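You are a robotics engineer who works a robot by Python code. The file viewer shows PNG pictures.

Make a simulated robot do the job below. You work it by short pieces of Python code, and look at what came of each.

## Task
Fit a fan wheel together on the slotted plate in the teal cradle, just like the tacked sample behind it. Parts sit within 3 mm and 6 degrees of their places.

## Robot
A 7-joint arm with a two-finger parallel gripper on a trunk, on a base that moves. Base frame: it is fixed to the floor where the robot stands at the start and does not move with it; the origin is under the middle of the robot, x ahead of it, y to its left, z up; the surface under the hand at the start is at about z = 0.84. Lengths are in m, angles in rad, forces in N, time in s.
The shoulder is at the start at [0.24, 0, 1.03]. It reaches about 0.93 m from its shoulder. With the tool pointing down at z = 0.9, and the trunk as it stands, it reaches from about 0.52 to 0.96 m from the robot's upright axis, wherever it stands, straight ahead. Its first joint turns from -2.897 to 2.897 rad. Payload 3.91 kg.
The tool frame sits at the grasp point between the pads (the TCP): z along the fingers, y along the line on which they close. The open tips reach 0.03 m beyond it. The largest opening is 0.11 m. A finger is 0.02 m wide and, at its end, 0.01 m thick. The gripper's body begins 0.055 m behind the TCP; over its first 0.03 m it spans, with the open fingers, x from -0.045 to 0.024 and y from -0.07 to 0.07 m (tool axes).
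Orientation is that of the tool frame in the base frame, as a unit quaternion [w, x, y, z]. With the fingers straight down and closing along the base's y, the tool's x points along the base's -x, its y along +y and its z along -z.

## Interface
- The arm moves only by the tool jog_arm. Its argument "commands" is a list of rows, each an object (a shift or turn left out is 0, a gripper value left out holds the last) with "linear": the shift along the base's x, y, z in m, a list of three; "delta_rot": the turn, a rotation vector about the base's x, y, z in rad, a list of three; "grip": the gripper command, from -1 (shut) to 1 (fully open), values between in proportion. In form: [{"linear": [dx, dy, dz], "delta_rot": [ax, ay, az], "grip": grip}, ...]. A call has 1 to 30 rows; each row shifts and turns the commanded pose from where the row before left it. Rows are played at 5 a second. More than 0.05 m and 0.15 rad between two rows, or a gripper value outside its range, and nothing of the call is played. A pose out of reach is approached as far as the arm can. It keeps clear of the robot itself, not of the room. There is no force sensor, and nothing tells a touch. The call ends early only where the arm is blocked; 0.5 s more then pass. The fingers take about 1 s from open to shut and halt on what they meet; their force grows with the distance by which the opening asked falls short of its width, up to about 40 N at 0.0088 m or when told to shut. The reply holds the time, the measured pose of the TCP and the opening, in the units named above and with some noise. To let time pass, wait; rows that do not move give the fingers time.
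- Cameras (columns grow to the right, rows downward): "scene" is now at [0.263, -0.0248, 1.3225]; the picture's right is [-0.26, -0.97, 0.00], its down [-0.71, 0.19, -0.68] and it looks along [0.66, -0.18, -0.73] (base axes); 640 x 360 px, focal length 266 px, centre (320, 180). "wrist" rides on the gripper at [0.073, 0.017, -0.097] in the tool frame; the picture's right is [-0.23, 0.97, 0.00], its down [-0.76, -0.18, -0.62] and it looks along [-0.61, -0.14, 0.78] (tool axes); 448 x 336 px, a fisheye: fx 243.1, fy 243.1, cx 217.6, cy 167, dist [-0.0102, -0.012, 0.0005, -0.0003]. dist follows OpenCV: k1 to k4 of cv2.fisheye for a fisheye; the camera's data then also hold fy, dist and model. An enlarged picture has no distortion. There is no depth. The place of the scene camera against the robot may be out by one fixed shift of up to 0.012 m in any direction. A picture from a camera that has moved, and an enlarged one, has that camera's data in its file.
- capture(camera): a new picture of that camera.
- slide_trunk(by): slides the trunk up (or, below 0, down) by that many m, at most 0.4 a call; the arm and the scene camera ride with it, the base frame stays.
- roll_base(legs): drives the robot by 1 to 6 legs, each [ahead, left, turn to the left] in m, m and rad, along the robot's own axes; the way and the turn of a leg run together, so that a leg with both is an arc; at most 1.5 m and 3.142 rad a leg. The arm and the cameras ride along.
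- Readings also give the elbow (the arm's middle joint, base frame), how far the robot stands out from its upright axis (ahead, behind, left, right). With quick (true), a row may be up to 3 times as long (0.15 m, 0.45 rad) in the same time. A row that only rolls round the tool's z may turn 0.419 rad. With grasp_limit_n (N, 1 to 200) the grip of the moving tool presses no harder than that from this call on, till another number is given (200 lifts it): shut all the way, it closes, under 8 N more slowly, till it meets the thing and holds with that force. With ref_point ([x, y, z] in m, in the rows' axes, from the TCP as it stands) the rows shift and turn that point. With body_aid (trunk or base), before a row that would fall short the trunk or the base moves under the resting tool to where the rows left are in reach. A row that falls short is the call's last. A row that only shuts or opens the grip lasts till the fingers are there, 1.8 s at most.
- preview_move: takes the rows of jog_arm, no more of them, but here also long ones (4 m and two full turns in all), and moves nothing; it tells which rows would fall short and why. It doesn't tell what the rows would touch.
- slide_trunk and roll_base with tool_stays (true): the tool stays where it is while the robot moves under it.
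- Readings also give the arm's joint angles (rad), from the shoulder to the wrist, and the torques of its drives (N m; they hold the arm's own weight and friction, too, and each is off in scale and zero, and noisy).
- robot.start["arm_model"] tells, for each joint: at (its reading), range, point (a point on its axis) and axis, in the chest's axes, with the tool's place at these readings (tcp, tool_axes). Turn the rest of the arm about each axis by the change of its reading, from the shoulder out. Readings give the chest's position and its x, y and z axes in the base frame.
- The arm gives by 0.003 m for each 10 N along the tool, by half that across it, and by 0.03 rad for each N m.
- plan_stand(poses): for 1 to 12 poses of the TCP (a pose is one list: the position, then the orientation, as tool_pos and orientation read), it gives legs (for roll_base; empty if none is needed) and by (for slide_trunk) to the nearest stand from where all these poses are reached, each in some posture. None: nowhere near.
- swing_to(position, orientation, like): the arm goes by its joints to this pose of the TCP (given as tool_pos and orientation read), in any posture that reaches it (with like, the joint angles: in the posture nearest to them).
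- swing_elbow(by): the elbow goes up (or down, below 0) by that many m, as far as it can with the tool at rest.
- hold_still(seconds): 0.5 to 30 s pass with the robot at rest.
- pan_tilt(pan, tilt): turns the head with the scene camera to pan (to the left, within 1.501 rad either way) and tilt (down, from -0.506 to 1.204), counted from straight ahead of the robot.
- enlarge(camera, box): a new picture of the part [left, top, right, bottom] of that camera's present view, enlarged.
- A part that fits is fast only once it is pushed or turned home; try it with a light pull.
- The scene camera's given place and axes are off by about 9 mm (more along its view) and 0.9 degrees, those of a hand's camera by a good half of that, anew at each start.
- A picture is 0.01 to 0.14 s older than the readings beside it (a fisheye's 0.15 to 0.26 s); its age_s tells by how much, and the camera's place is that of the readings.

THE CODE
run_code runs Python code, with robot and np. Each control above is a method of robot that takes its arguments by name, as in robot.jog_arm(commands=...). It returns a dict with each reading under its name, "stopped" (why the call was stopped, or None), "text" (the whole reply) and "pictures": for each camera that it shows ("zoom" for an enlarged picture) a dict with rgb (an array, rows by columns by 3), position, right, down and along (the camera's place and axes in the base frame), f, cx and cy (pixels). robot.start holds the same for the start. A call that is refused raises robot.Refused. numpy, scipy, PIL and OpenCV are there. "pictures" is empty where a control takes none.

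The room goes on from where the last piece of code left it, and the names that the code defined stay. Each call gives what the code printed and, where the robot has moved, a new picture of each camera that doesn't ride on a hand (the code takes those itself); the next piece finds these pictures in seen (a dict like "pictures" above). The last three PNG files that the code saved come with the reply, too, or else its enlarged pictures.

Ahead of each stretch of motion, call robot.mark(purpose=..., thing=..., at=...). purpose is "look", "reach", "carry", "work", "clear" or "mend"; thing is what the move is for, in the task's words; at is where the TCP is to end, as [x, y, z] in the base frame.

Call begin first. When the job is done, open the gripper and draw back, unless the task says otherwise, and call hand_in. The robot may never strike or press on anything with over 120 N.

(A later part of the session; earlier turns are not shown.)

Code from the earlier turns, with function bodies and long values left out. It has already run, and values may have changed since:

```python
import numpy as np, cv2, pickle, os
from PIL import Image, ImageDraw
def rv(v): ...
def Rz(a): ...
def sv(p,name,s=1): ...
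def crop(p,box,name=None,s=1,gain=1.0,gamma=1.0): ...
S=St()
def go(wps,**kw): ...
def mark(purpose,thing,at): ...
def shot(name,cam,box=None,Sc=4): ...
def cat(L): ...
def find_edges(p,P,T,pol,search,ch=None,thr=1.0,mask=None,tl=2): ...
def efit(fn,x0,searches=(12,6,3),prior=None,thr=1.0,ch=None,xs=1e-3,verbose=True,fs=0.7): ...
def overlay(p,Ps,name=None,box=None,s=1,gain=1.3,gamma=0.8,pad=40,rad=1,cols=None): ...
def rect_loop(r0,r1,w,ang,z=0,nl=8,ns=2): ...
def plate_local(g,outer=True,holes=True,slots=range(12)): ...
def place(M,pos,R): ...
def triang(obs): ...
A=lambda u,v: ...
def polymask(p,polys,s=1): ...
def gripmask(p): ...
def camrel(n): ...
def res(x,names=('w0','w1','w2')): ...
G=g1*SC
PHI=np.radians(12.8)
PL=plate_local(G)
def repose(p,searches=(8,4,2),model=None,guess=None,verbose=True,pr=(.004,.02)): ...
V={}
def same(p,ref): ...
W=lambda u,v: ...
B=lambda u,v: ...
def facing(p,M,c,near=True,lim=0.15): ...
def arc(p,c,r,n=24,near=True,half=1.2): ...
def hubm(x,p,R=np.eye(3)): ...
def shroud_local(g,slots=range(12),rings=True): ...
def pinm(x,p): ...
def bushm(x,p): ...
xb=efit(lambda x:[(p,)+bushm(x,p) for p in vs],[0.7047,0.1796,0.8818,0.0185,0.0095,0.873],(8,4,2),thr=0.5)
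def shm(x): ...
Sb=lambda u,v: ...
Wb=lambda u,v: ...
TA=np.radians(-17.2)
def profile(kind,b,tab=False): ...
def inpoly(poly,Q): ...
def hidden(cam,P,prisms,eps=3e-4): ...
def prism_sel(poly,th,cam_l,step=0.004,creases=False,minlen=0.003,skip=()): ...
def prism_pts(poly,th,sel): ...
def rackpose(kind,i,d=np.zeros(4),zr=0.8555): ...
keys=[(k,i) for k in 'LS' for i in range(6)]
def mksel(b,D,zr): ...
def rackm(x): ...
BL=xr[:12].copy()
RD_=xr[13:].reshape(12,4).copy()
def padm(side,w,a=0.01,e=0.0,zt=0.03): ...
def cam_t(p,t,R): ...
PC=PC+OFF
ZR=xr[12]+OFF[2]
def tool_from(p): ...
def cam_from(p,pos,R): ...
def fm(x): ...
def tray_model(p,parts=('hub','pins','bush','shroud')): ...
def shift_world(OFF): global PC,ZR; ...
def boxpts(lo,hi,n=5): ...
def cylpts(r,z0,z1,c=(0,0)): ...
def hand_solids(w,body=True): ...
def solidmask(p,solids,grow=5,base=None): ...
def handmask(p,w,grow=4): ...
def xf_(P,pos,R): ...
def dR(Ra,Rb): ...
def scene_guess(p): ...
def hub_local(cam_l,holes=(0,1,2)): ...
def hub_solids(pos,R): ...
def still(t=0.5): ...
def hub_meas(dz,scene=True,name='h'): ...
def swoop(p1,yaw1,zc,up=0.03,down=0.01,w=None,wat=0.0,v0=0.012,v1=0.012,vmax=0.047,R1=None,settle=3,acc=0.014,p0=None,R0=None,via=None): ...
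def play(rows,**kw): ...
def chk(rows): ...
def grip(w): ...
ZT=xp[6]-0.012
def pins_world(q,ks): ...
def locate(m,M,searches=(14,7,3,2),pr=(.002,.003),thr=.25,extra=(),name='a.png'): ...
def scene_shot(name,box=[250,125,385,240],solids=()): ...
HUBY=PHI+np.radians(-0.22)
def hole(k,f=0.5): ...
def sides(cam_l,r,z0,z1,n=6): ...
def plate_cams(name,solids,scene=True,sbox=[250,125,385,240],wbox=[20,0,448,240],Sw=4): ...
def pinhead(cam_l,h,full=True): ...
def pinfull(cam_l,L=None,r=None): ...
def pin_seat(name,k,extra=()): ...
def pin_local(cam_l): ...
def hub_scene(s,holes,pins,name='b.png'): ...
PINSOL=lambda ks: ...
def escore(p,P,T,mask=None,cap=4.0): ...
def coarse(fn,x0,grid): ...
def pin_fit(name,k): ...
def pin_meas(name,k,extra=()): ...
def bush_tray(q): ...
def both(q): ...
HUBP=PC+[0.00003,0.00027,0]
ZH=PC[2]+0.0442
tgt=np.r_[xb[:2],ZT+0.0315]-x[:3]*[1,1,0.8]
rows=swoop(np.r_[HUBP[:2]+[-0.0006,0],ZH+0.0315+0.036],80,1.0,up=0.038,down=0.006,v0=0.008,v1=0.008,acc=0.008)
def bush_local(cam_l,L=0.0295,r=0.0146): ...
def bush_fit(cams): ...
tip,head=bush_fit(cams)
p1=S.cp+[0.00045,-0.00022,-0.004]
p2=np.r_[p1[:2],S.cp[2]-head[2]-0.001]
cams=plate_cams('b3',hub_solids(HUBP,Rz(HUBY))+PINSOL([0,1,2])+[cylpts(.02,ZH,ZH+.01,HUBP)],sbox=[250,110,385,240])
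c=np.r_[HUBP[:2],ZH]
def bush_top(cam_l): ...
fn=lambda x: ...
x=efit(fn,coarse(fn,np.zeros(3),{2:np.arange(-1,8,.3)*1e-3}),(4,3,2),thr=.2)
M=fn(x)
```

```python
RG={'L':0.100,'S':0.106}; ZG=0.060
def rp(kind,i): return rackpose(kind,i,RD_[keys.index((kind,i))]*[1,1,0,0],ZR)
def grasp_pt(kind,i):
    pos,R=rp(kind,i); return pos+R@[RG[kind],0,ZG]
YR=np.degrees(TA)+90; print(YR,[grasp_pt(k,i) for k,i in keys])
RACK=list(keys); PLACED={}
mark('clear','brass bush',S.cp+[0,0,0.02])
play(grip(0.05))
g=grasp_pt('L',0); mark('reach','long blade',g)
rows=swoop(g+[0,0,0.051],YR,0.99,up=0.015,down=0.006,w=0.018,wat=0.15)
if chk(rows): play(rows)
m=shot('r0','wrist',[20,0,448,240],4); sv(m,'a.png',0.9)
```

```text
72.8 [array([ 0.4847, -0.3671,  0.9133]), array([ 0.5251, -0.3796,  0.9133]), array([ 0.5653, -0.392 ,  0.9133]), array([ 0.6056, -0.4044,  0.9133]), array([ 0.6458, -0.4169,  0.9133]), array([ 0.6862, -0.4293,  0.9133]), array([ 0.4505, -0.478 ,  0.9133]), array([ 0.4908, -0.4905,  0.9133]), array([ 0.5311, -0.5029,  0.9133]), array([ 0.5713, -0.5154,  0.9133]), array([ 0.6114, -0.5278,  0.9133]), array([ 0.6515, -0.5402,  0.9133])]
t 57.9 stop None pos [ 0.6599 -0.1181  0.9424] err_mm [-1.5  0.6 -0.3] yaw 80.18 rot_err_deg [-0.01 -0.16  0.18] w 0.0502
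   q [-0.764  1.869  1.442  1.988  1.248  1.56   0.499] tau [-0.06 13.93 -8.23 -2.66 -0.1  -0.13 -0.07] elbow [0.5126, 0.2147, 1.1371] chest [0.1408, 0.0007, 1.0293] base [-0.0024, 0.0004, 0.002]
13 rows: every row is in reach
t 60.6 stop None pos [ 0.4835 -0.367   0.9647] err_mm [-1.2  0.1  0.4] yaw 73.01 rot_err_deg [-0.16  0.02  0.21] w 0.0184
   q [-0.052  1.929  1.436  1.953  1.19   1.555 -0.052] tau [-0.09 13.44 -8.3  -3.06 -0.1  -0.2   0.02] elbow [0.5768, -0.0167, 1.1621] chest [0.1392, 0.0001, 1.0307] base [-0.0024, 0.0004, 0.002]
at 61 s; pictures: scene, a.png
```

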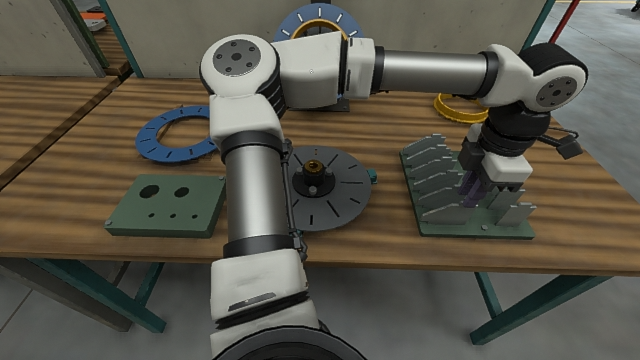

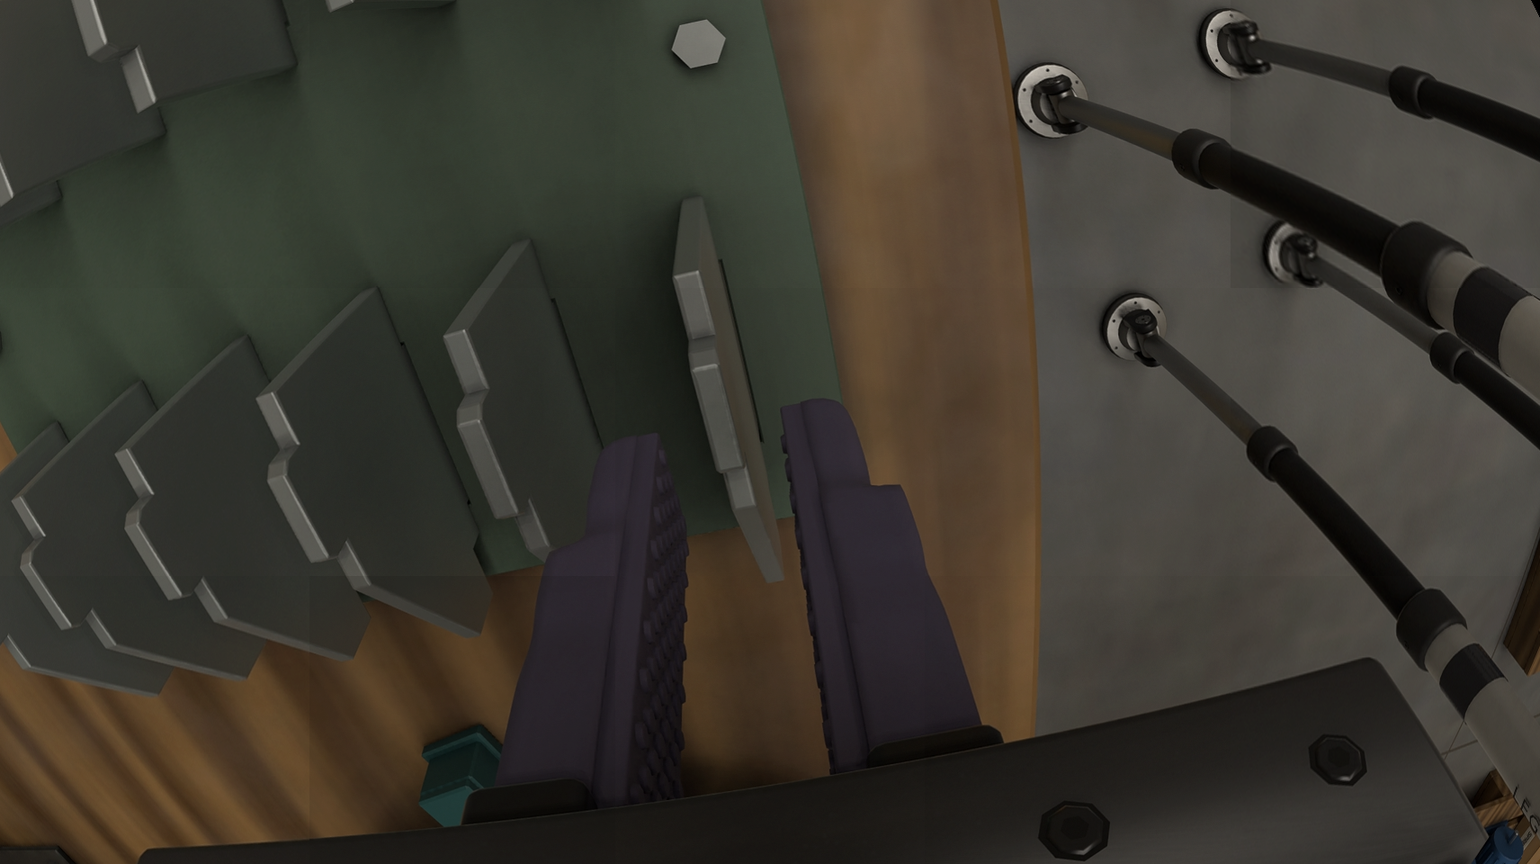

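```python
def prisms_model(cam,prs,which=None,creases=False,step=0.004,others=()):
    L=[]; sels=[]
    for j,pr in enumerate(prs):
        if which is not None and j not in which: continue
        n=len(pr[0]); sel=prism_sel(pr[0],pr[1],pr[3].T@(cam-pr[2]),step=step,creases=creases,skip=(n-1,))
        P=place(prism_pts(pr[0],pr[1],sel),pr[2],pr[3])[0]; sel=sel[~hidden(cam,P,list(prs)+list(others),eps=1.5e-3)]
        sels.append((j,sel))
    return sels
def prisms_pts(prs,sels): return cat([place(prism_pts(prs[j][0],prs[j][1],s),prs[j][2],prs[j][3])[:2]+(0,) for j,s in sels if len(s)])
def rack_prs(b=None): 
    b=BL if b is None else b
    return [(profile(k,b),b[11])+rp(k,i) for k,i in RACK]
def rack_locate(m,name='a.png',searches=(10,5,3,2)):
    prs=rack_prs(); q=cam_from(m,S.cp,S.cR); M=prisms_pts(prs,prisms_model(q['position'],prs))
    return locate(m,M,searches,name=name)
q,x=rack_locate(m)
prs=rack_prs(); sels=prisms_model(q['position'],prs)
def fn(y):
    b=BL+y[6:]; return [(cam_from(q,S.cp+y[:3],rv(y[3:6])@S.cR),)+prisms_pts(rack_prs(b),sels)]
y=efit(fn,np.r_[x,np.zeros(12)],(3,2),thr=.25,prior=lambda y:np.r_[y[3:6]/.004,y[6:]/np.r_[1e-5,[.0003]*10,.001]]); print(y[:3]*1e3,np.degrees(y[3:6]),(BL+y[6:])*1e3)
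hi=same(shot('r0h','wrist',[185,45,245,175],6),q); overlay(hi,prisms_pts(prs,prisms_model(q['position'],prs,[0],creases=True,step=0.002))[0],'b.png',box=[0,0,360,780],s=2,gain=2)
```

```text
fit n [331] of [592] med px [0.37]
tool err mm [-0.8553 -0.1657  0.1081] deg [-0.1558  0.1556  0.254 ]
fit n [336] of [592] med px [0.29]
[-0.7954 -0.3801  0.2834] [-0.0942  0.2011  0.296 ] [129.9994  63.739   72.6212  94.2348 117.8918   2.2646  82.2849  35.952   27.8252   8.8862  52.1428   4.8314]
at 61 s; pictures: a.png, b.png
```

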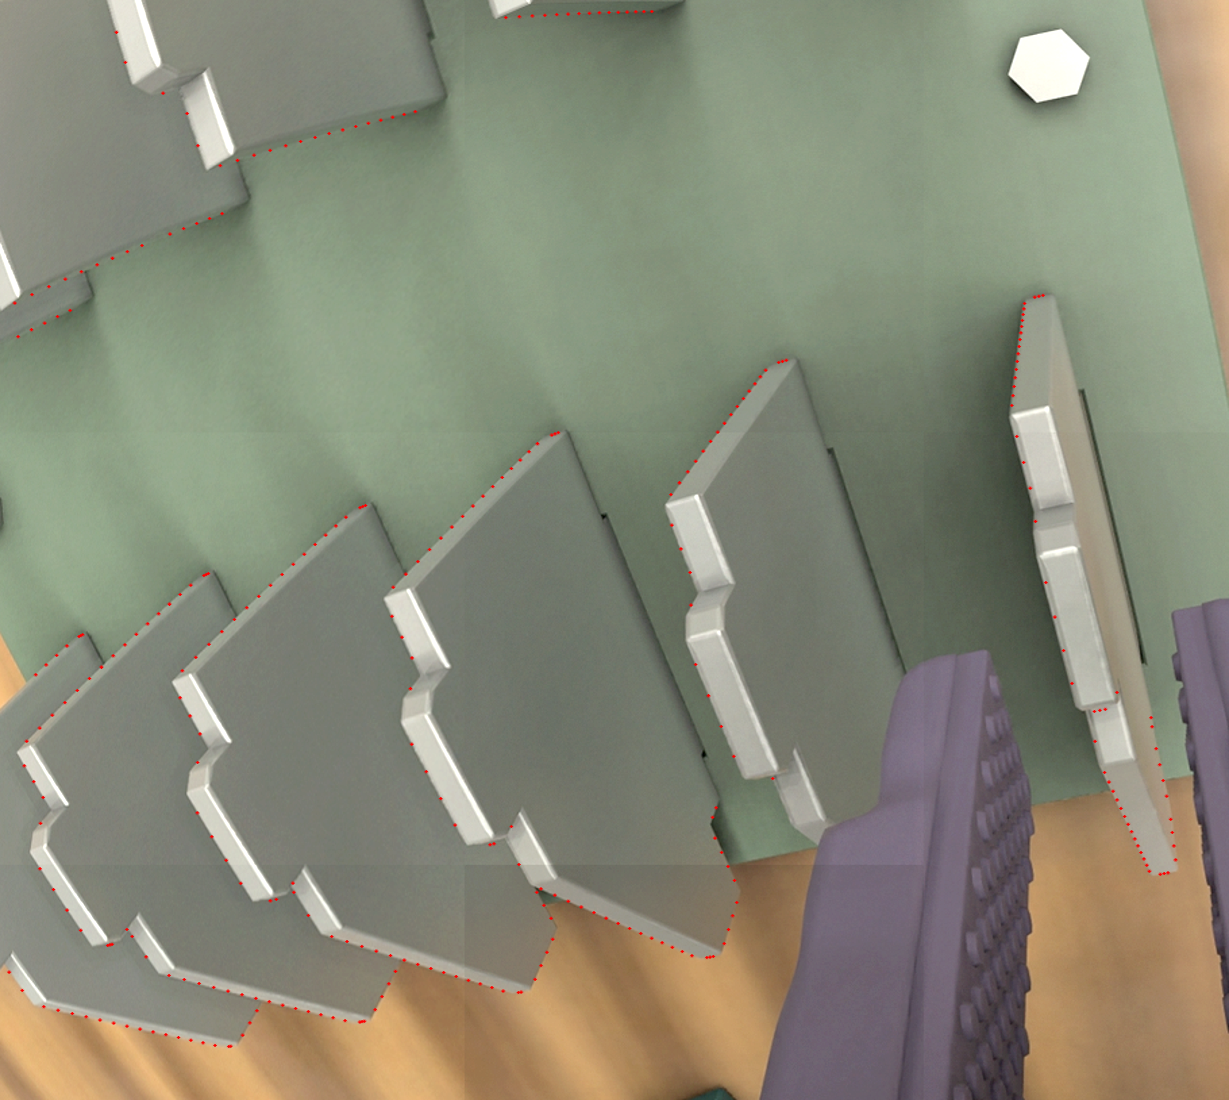

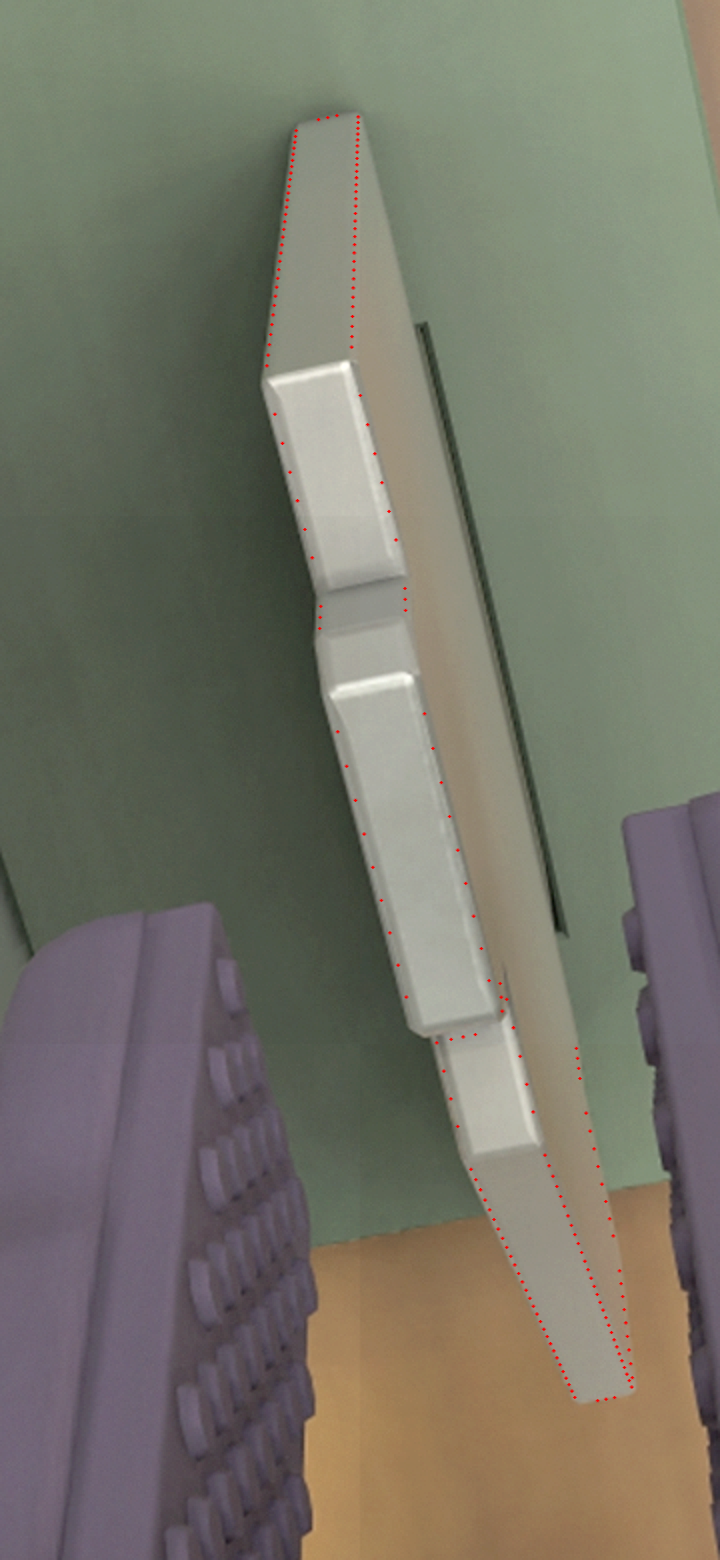

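```python
BL=np.array([130,63.8,72.7,94.1,117.9,2.2,82.2,35.95,27.8,8.9,52.1,4.9])*1e-3
def slotpose(k): return PC.copy(),Rz(PHI+k*np.pi/6)
def slot_pt(kind,k,dz=0.0):
    pos,R=slotpose(k); return pos+R@[RG[kind],0,ZG+dz]
def take(kind,i,x):
    tgt=grasp_pt(kind,i)-x[:3]; mark('reach','long blade' if kind=='L' else 'short blade',tgt)
    R1=Rz(-x[5])@S.cR
    go([dict(p=np.r_[tgt[:2],S.cp[2]-0.015],R=R1,n=1),dict(p=tgt+[0,0,0.012],n=1),dict(p=tgt,n=1),dict(w=0.0,n=1)])
    RACK.remove((kind,i))
take('L',0,y[:6])
mark('carry','long blade',slot_pt('L',8))
rows=swoop(slot_pt('L',8,0.015)+[-0.0005,0,0],72.8-0.1,1.015,up=0.07,down=0.02,v0=0.008,v1=0.008,acc=0.008)
if chk(rows): play(rows)
def hubsol(): return hub_solids(HUBP,Rz(HUBY))+PINSOL([0,1,2])+[cylpts(.02,ZH,ZH+.01,HUBP)]
def blade_solids(kind,pos,R,g=0.0005):
    P=profile(kind,BL); P=np.vstack([P,[[0.062 if kind=='L' else 0.094,-0.01],[0.118,-0.01]]])
    return [xf_(np.array([[a,y,b] for a,b in P for y in (-0.0025-g,0.0025+g)]),pos,R)]
pos,R=slotpose(8); cams=plate_cams('L8a',hubsol()+blade_solids('L',pos+[0,0,0.015],R,0.0015),sbox=[250,110,390,240])
hi=same(shot('L8ah','wrist',[175,30,255,190],6),cams[0])
sv(cams[0],'a.png',0.8); crop(cams[1],[330,150,800,600],'b.png',2.5,gain=1.6); crop(hi,[0,0,480,960],'c.png',1.5,gain=2)
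```

```text
t 62.3 stop None pos [ 0.4839 -0.3662  0.9138] err_mm [-1.6  0.5  0.8] yaw 72.43 rot_err_deg [-0.16  0.02 -0.07] w 0.0048
   q [-0.045  1.859  1.52   1.998  1.288  1.496 -0.073] tau [ 0.05 14.41 -8.46 -2.57 -0.22 -0.15 -0.02] elbow [0.588, -0.0209, 1.1346] chest [0.1391, 0.0001, 1.0309] base [-0.0024, 0.0004, 0.002]
15 rows: every row is in reach
t 65.4 stop None pos [ 0.6301 -0.2134  0.9437] err_mm [-1.3  0.8  0.3] yaw 72.43 rot_err_deg [-0.16  0.02 -0.27] w 0.0048
   q [-0.51   1.782  1.4    1.958  1.309  1.644  0.4  ] tau [ 0.06 15.36 -9.64 -2.91 -0.19 -0.09  0.  ] elbow [0.5618, 0.1402, 1.114] chest [0.1392, 0.0001, 1.0309] base [-0.0024, 0.0004, 0.002]
fit n [134] of [360] med px [0.29]
tool err [-0.1617  0.8947 -1.1781] [-0.0876  0.1543 -0.1509]
fit n [258] of [360] med px [0.19]
at 65 s; pictures: scene, a.png, b.png, c.png
```

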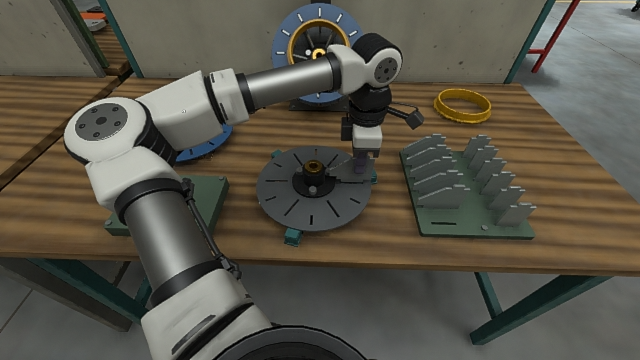

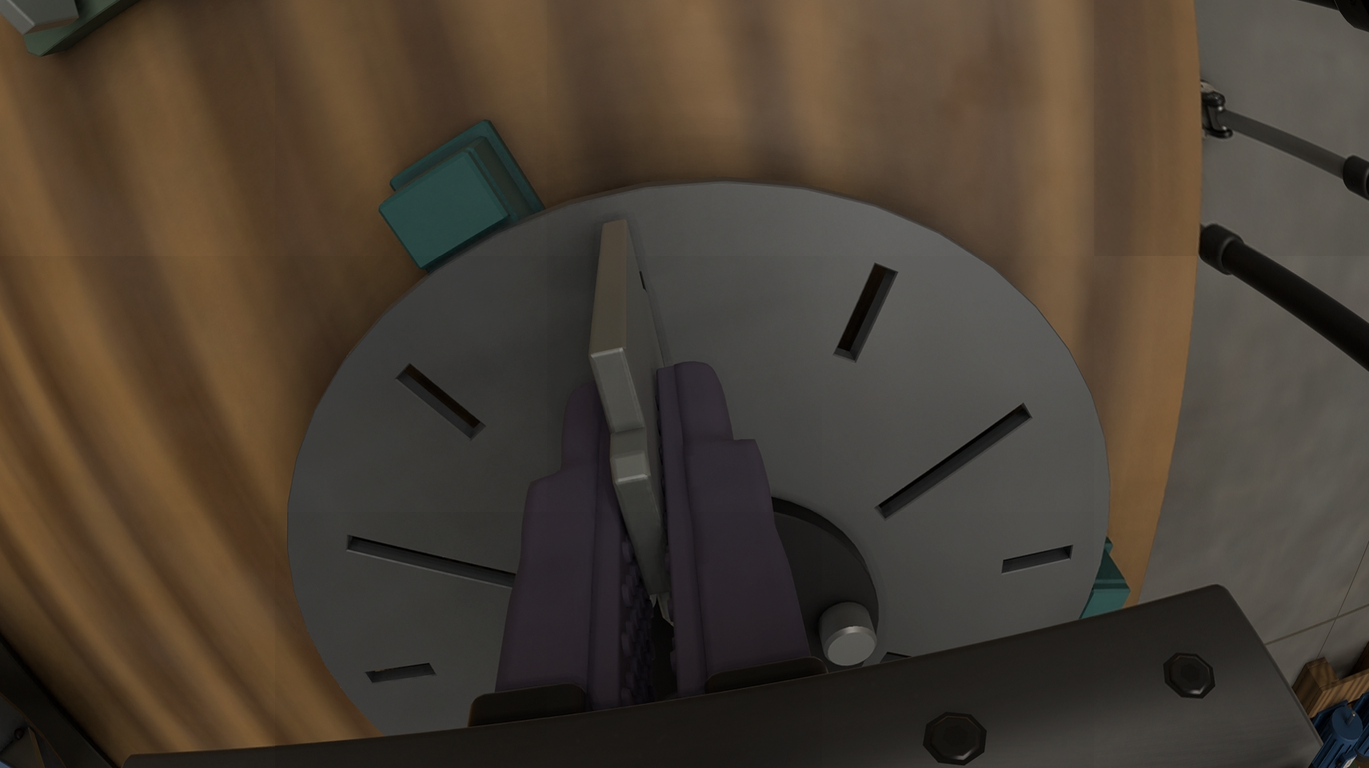

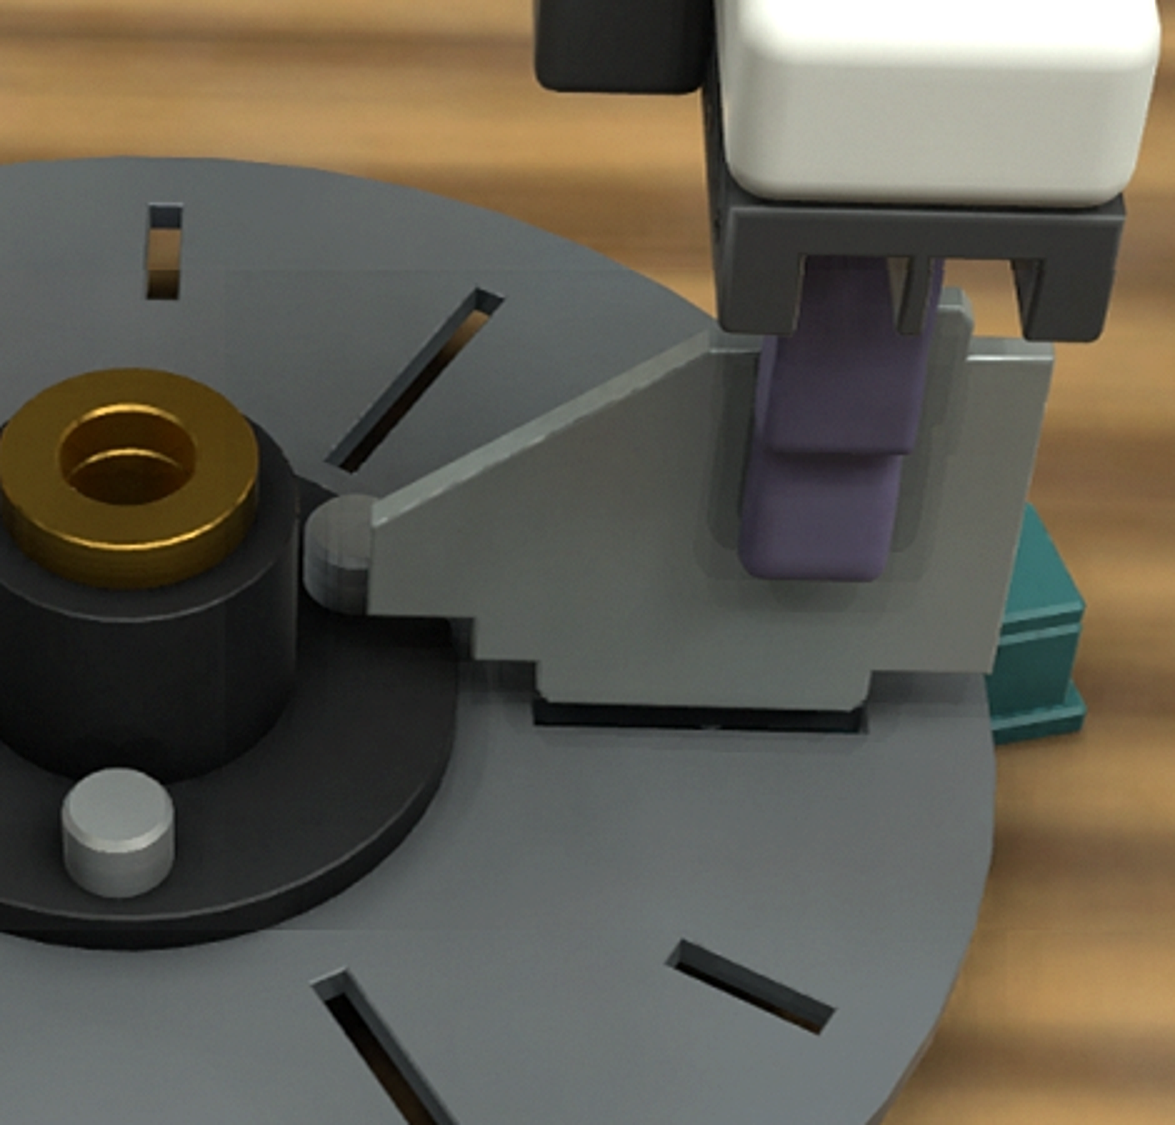

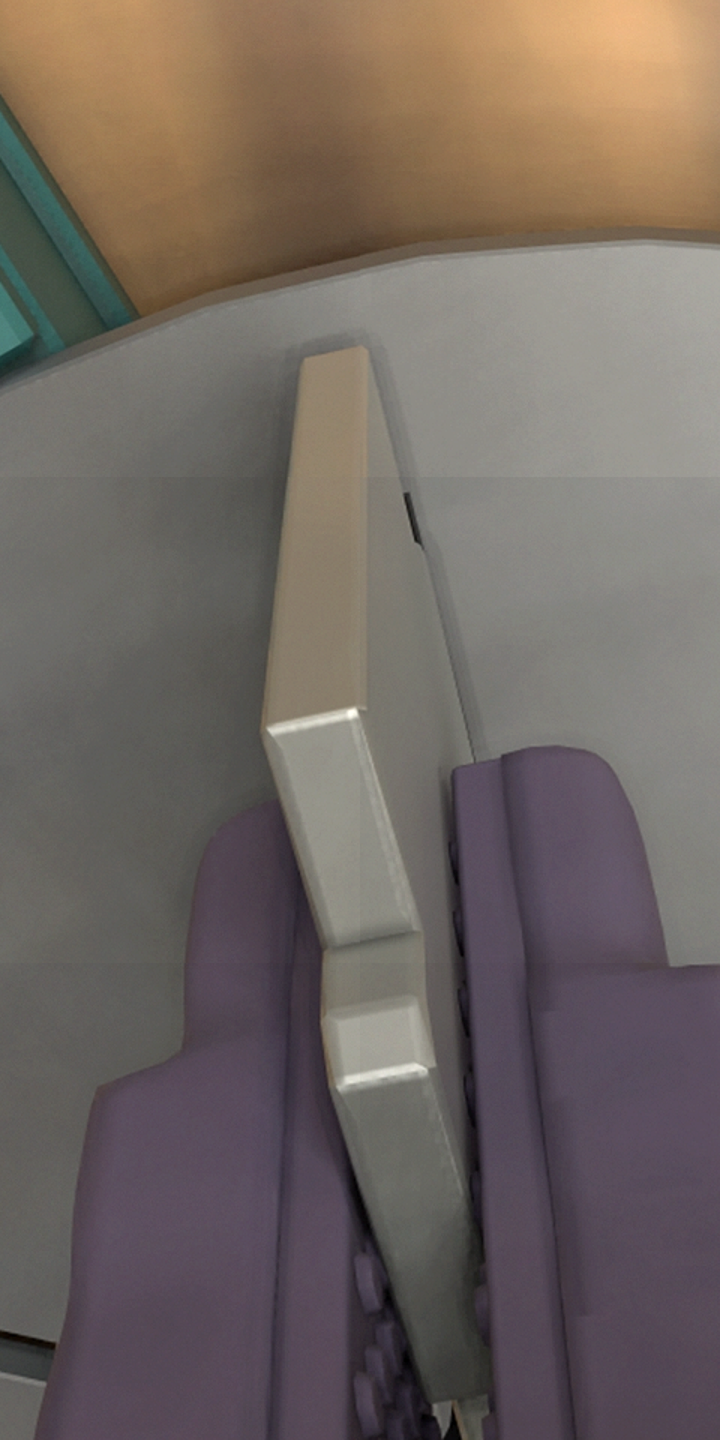

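```python
TAB={'L':[0.0622,0.1122,0.009,0.0022],'S':[0.0941,0.1179,0.009,0.0022]}
def hidden_boxes(cam,P,boxes,pos,R,eps=2e-4):
    c=R.T@(cam-pos); L=(P-pos)@R; D=c-L; D=np.where(np.abs(D)<1e-9,1e-9,D); h=np.zeros(len(P),bool)
    for lo,hi in boxes:
        t0=(np.array(lo)-L)/D; t1=(np.array(hi)-L)/D; a=np.minimum(t0,t1).max(1); b=np.maximum(t0,t1).min(1)
        h|=(a<b)&(b>eps)&(a<1)
    return h
def hand_boxes(w,cam=False):
    B=[]
    for s in (-1,1):
        for lo,hi in (([-.0108,w/2+.0003,0],[.0108,w/2+.011,.031]),([-.0108,w/2+.0003,-.05],[.0108,w/2+.019,.009]),([-.014,w/2+.001,-.06],[.014,w/2+.024,-.042])):
            a,b=np.array(lo)*[1,s,1],np.array(hi)*[1,s,1]; B.append((np.minimum(a,b),np.maximum(a,b)))
    B.append(([-.026,-.072,-.085],[.0245,.072,-.053]))
    if cam: B+=[([0.055,-0.012,-0.135],[0.11,0.04,-0.085]),([-.05,-.07,-.2],[.035,.07,-.075]),([-.047,-.05,-.1],[0,.05,-.058])]
    return B
FL=np.diag([1.,-1,-1])   # blade axes in the tool frame (camera outward)
def inhand(kind,x,tp,tR,flip=False):
    F=FL@Rz(np.pi) if flip else FL
    R=tR@rv(x[3:6])@F; return tp+tR@x[:3]-R@[RG[kind],0,ZG],R
def placed_prs(): return [(profile(kd,BL),BL[11])+tuple(ps) for k,(kd,ps) in PLACED.items()]
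def held_sel(p,kind,pos,R,wrist):
    poly=profile(kind,BL,tab=True); cam=np.array(p['position']); cl=R.T@(cam-pos)
    sel=prism_sel(poly,BL[11],cl,step=0.002 if wrist else 0.003)
    if wrist:
        e=0 if cl[0]>0.106 else 8; side=np.sign(cl[1])
        sel=np.vstack([sel,[(e,side,t) for t in np.linspace(.08,.92,16)]])
    P=place(prism_pts(poly,BL[11],sel),pos,R)[0]
    h=hidden(cam,P,[(poly,BL[11]*0.98,pos,R)],eps=2e-3)|hidden(cam,P,placed_prs())|hidden_boxes(cam,P,hand_boxes(0.005,not wrist),S.tp,S.tR)|(P[:,2]<PC[2])
    if not wrist:
        h|=hidden_boxes(cam,P,[([-.024,-.024,0],[.024,.024,.05])],PC,np.eye(3))
    return sel[~h]
IH0=np.zeros(6)
def blade_fit(kind,k,views,flip=False,sig=(.0007,.0002,.0005,.003,.006,.003),draw=True,x0=None):
    pos,R=inhand(kind,IH0,S.tp,S.tR,flip); poly=profile(kind,BL,tab=True)
    sels=[held_sel(p,kind,pos,R,p['cam']=='wrist') for p in views]; vv=[(p,s) for p,s in zip(views,sels) if len(s)>3]
    def fn(x):
        pos,R=inhand(kind,x,S.tp,S.tR,flip)
        return [(p,)+place(prism_pts(poly,BL[11],s),pos,R)+(dict(mask=None),) for p,s in vv]
    if x0 is None: x0=coarse(fn,IH0,{0:np.arange(-1.5,1.6,.3)*1e-3,2:np.arange(-1,1.1,.5)*1e-3})
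    x=efit(fn,x0,(4,3,2),thr=.25,prior=lambda x:(x-IH0)/np.array(sig)*.7)
    pos,R=inhand(kind,x,S.tp,S.tR,flip); sp,sR=slotpose(k); a0,a1,d,c=TAB[kind]
    ends=np.array([sR.T@(pos+R@[a,0,-d]-sp)-[a,0,0] for a in (a0,a1)]); rot=dR(sR.T@R,np.eye(3))
    print('in hand',x[:3]*1e3,np.degrees(x[3:]),'| tab ends (r,t,z) mm',(ends*1e3).round(2).tolist(),'rot',rot.round(2))
    if draw:
        M=fn(x); ims=[]
        for v in M:
            sl=place(plate_local(G,False,False,[k]),PC,Rz(PHI))[0]
            ims.append(overlay(v[0],[v[1],sl],s=1.5 if v[0]['cam']=='wrist' else 3,gain=2,pad=30))
        H=max(i.shape[0] for i in ims); Image.fromarray(np.hstack([np.pad(i,((0,H-i.shape[0]),(0,0),(0,0))) for i in ims])).save('a.png')
    return dict(x=x,ends=ends,rot=rot,pos=pos,R=R)
f=blade_fit('L',8,[hi],draw=False); f=blade_fit('L',8,[hi,cams[1]])
overlay(cams[0],place(PL,PC,Rz(PHI))[0],'b.png',s=1,gain=2,box=[300,150,1500,960])
```

```text
fit n [86] of [94] med px [0.23]
in hand [ 0.0578  0.0201 -0.3612] [ 0.0713 -0.0084  0.3273] | tab ends (r,t,z) mm [[-0.45, -0.6, 5.1], [-0.46, -1.1, 5.21]] rot [-0.05 -0.12 -0.58]
fit n [87, 83] of [94, 83] med px [0.24, 0.35]
in hand [ 0.344   0.1289 -0.9671] [ 0.1197 -0.1068  0.2955] | tab ends (r,t,z) mm [[-0.29, -0.67, 5.77], [-0.29, -1.14, 5.79]] rot [-0.   -0.02 -0.55]
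at 65 s; pictures: a.png, b.png
```

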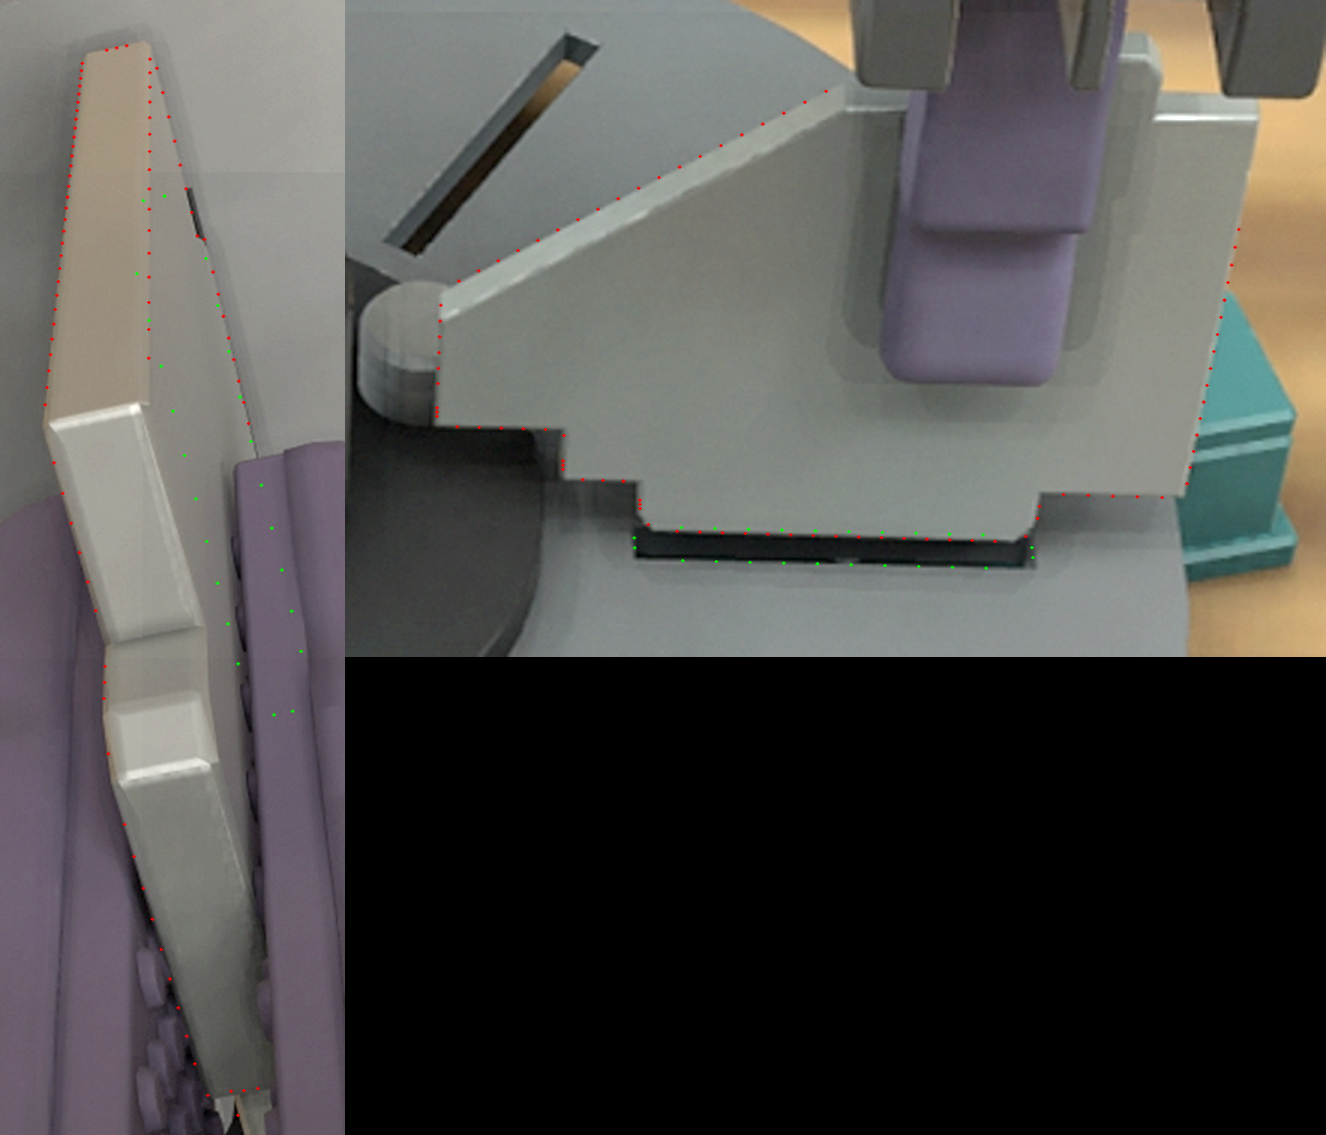

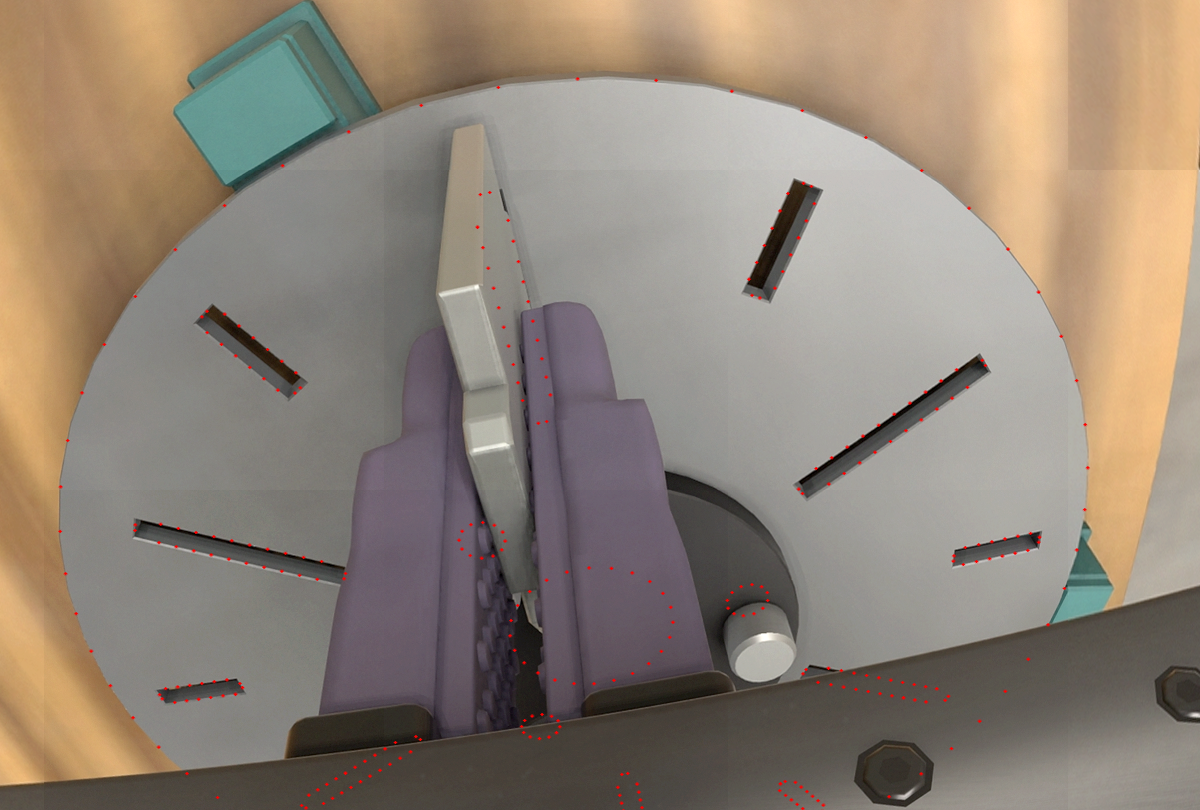

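```python
def blade_look(name,kind,k,flip=False,scene=True,x0=None):
    pos,R=inhand(kind,IH0,S.cp,S.cR,flip)
    sol=hubsol()+blade_solids(kind,pos,R,0.002)
    for kk,(kd,ps) in PLACED.items(): sol+=blade_solids(kd,*ps)
    cams=plate_cams(name,sol,scene=scene,sbox=[245,110,390,240])
    hi=same(shot(name+'h','wrist',[175,30,255,190],6),cams[0]); V[name+'h']=hi
    return blade_fit(kind,k,[hi]+cams[1:],flip,x0=x0)
def correction(kind,k,f):
    sp,sR=slotpose(k); a0,a1,_,_=TAB[kind]; e=f['ends']; u=(RG[kind]-a0)/(a1-a0); m=e[0]*(1-u)+e[1]*u
    return -sR@[m[0],m[1],0],-np.radians(f['rot'][2]),e[:,2].min()
def adjust(kind,k,f,zto):
    d,a,z=correction(kind,k,f)
    return go([dict(p=S.cp+d+[0,0,zto-z],R=Rz(a)@S.cR,n=1),dict(n=3)])
adjust('L',8,f,0.0027)
f=blade_look('L8b','L',8)
```

```text
t 66.3 stop None pos [ 0.6308 -0.2143  0.9392] err_mm [-1.5  0.5 -1.1] yaw 73.17 rot_err_deg [-0.32  0.05 -0.08] w 0.0048
   q [-0.506  1.778  1.407  1.957  1.314  1.639  0.386] tau [ 0.14 15.02 -9.83 -2.56 -0.17 -0.1  -0.01] elbow [0.5654, 0.141, 1.1085] chest [0.1392, 0.0001, 1.0309] base [-0.0024, 0.0004, 0.002]
fit n [132] of [360] med px [0.27]
tool err [-0.0794 -0.0258 -1.265 ] [-0.1306  0.1918  0.1205]
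fit n [248] of [360] med px [0.2]
fit n [88, 83] of [94, 83] med px [0.17, 0.42]
in hand [ 0.328   0.0956 -0.7683] [ 0.0812 -0.1066  0.3166] | tab ends (r,t,z) mm [[0.9, 0.15, 2.38], [0.9, 0.37, 2.45]] rot [-0.06 -0.07  0.25]
at 66 s; pictures: scene, a.png
```

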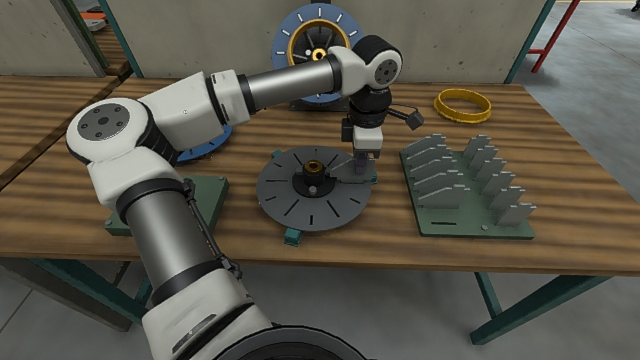

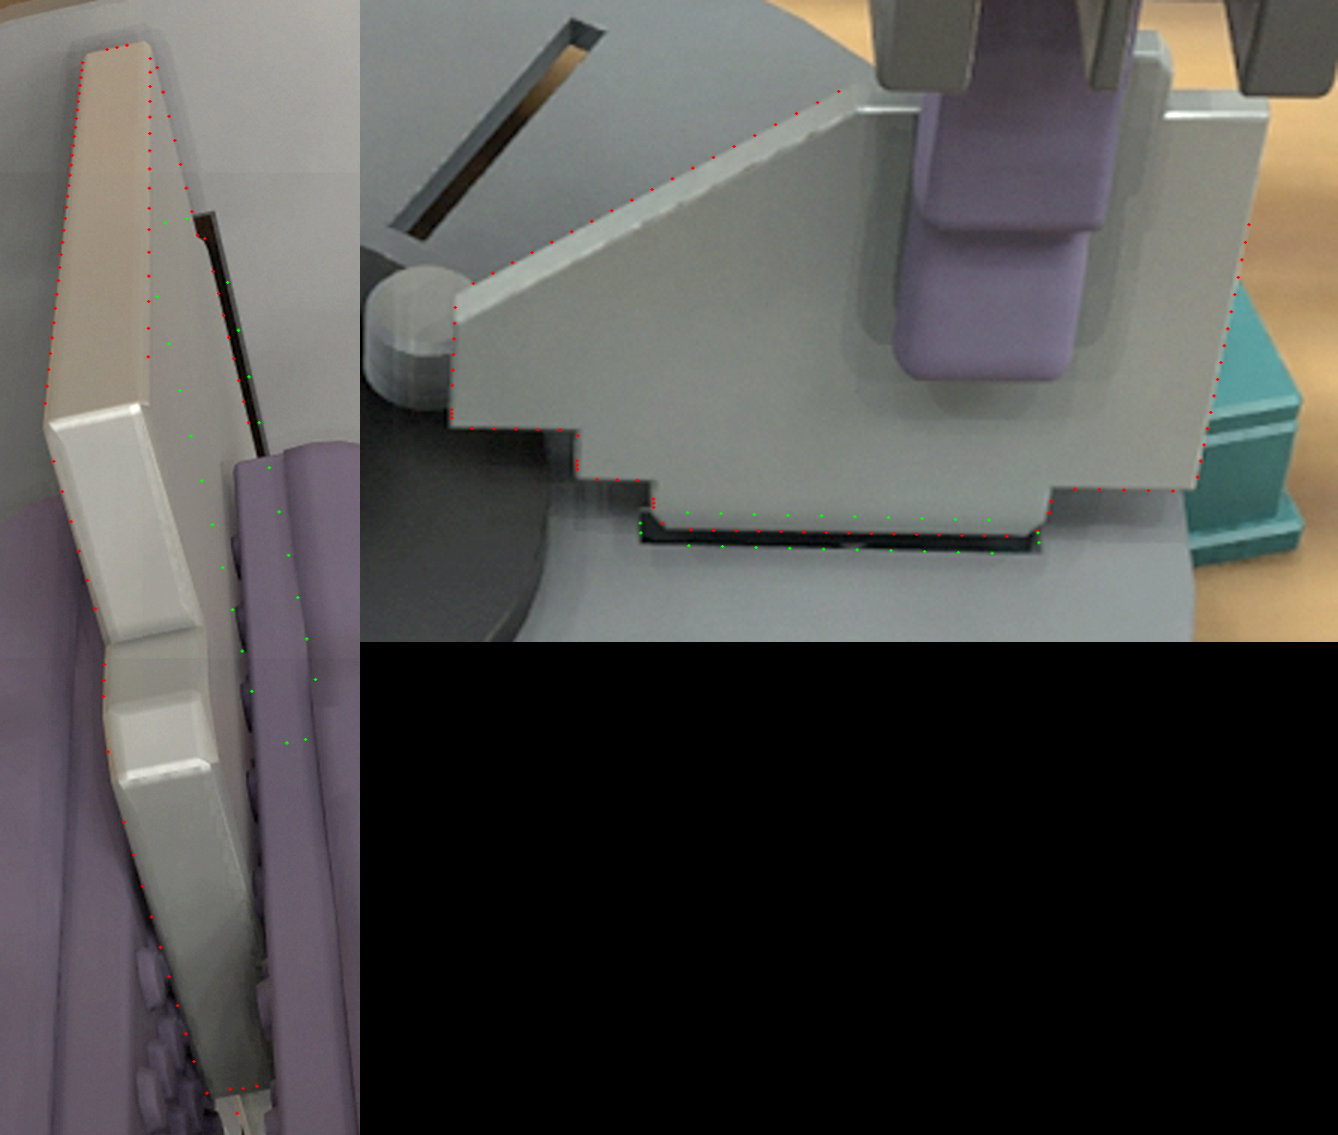

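```python
def enter(kind,k,f,gain=0.6,depth=0.0035):
    d,a,z=correction(kind,k,f); p1=S.cp+d*gain+[0,0,-max(z-0.0012,0.0003)]; p2=np.r_[p1[:2],S.cp[2]-z-depth]
    mark('work','long blade' if kind=='L' else 'short blade',np.r_[p1[:2],S.cp[2]-z-0.009])
    return go([dict(p=p1,R=Rz(a*gain)@S.cR,n=1),dict(p=p2,n=2),dict(n=1)])
enter('L',8,f)
f=blade_look('L8c','L',8)
```

```text
t 67.2 stop None pos [ 0.632  -0.2142  0.9337] err_mm [-0.3  0.  -0.7] yaw 73.17 rot_err_deg [-0.32  0.05  0.07] w 0.0048
   q [-0.508  1.772  1.415  1.962  1.325  1.632  0.386] tau [ 0.06 14.66 -9.39 -2.89 -0.1  -0.15 -0.02] elbow [0.564, 0.139, 1.1079] chest [0.1392, 0.0001, 1.0309] base [-0.0024, 0.0004, 0.002]
fit n [128] of [360] med px [0.28]
tool err [ 0.1923 -0.0237  0.7188] [-0.1506  0.1897  0.24  ]
fit n [245] of [360] med px [0.2]
fit n [78, 62] of [85, 62] med px [0.41, 0.54]
in hand [-0.1242  0.1246  0.3506] [-0.0175  0.1095 -0.0658] | tab ends (r,t,z) mm [[0.12, -0.16, -2.79], [0.11, 0.37, -2.52]] rot [-0.15 -0.31  0.6 ]
at 67 s; pictures: scene, a.png
```

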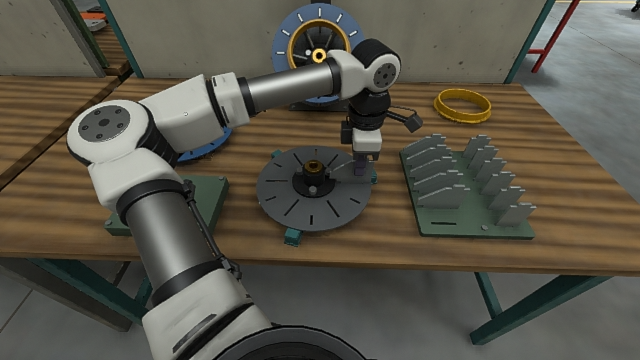

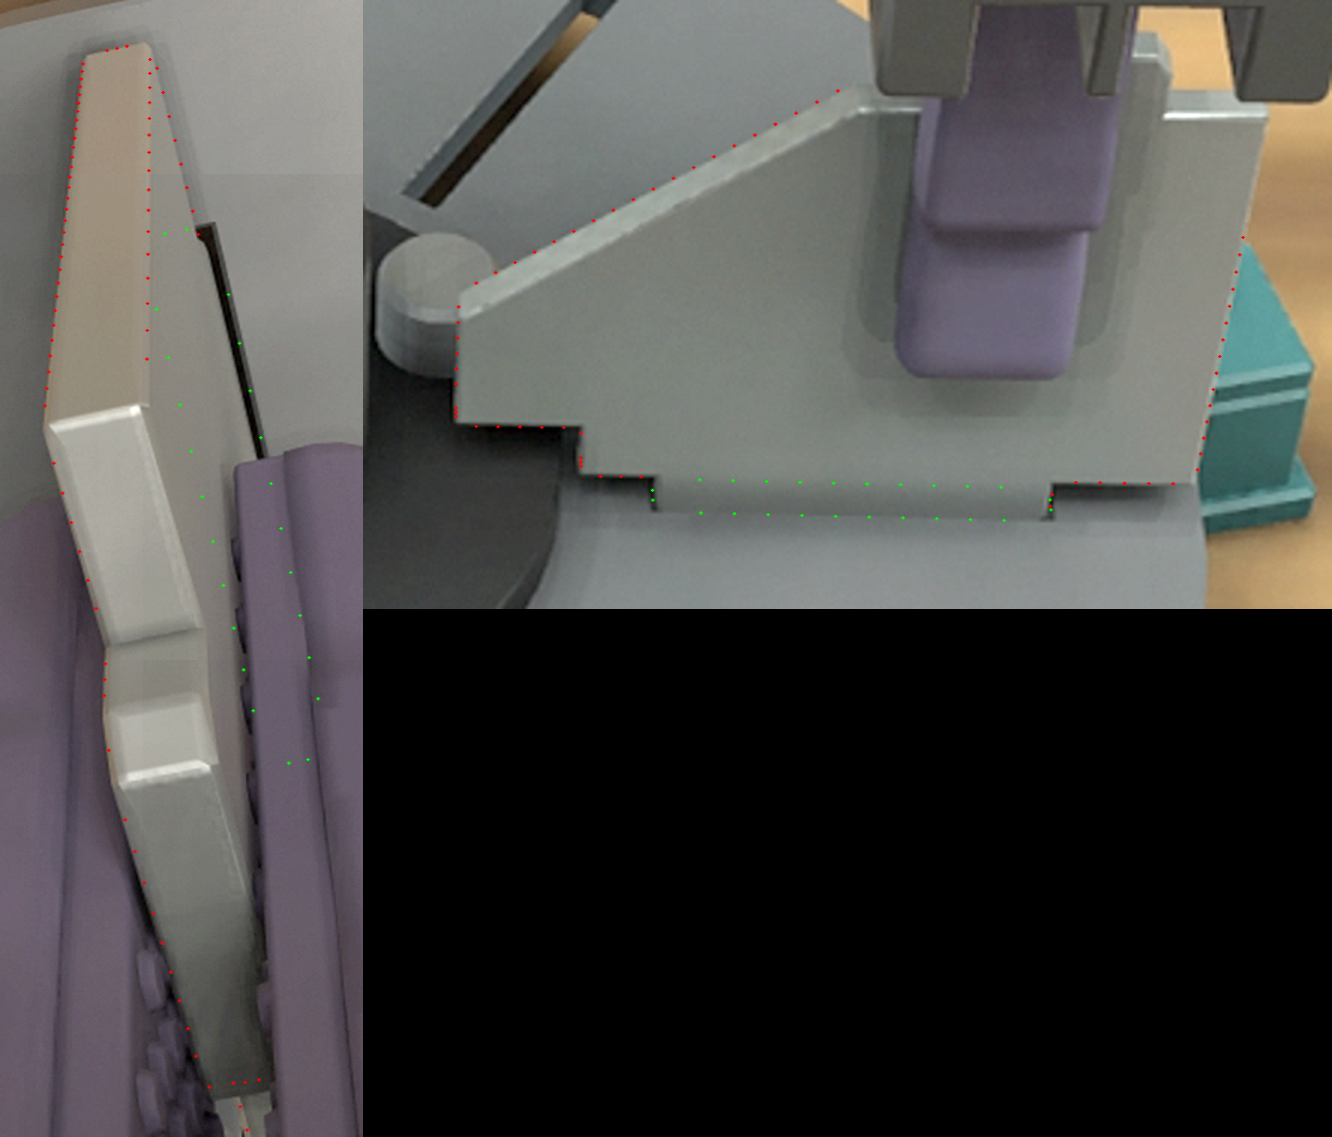

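```python
r=go([dict(p=S.cp+[0,0,-0.0062],n=2),dict(n=3)])
f=blade_look('L8d','L',8)
```

```text
t 68.3 stop None pos [ 0.6324 -0.215   0.9286] err_mm [ 0.1 -0.8  0.4] yaw 73.17 rot_err_deg [-0.25 -0.04  0.07] w 0.0048
   q [-0.508  1.766  1.426  1.965  1.333  1.625  0.384] tau [ 0.09 14.73 -8.95 -2.39 -0.11 -0.21 -0.03] elbow [0.5628, 0.1398, 1.1049] chest [0.1391, 0.0001, 1.0309] base [-0.0024, 0.0004, 0.002]
fit n [128] of [360] med px [0.26]
tool err [ 0.1095  0.0755 -0.0105] [-0.1006  0.1634  0.2304]
fit n [245] of [360] med px [0.19]
fit n [67, 49] of [74, 49] med px [0.14, 0.28]
in hand [ 0.2841  0.181  -0.987 ] [-0.0001 -0.0201  0.1482] | tab ends (r,t,z) mm [[0.23, -0.13, -8.26], [0.22, 0.2, -8.15]] rot [-0.13 -0.12  0.38]
at 68 s; pictures: scene, a.png
```

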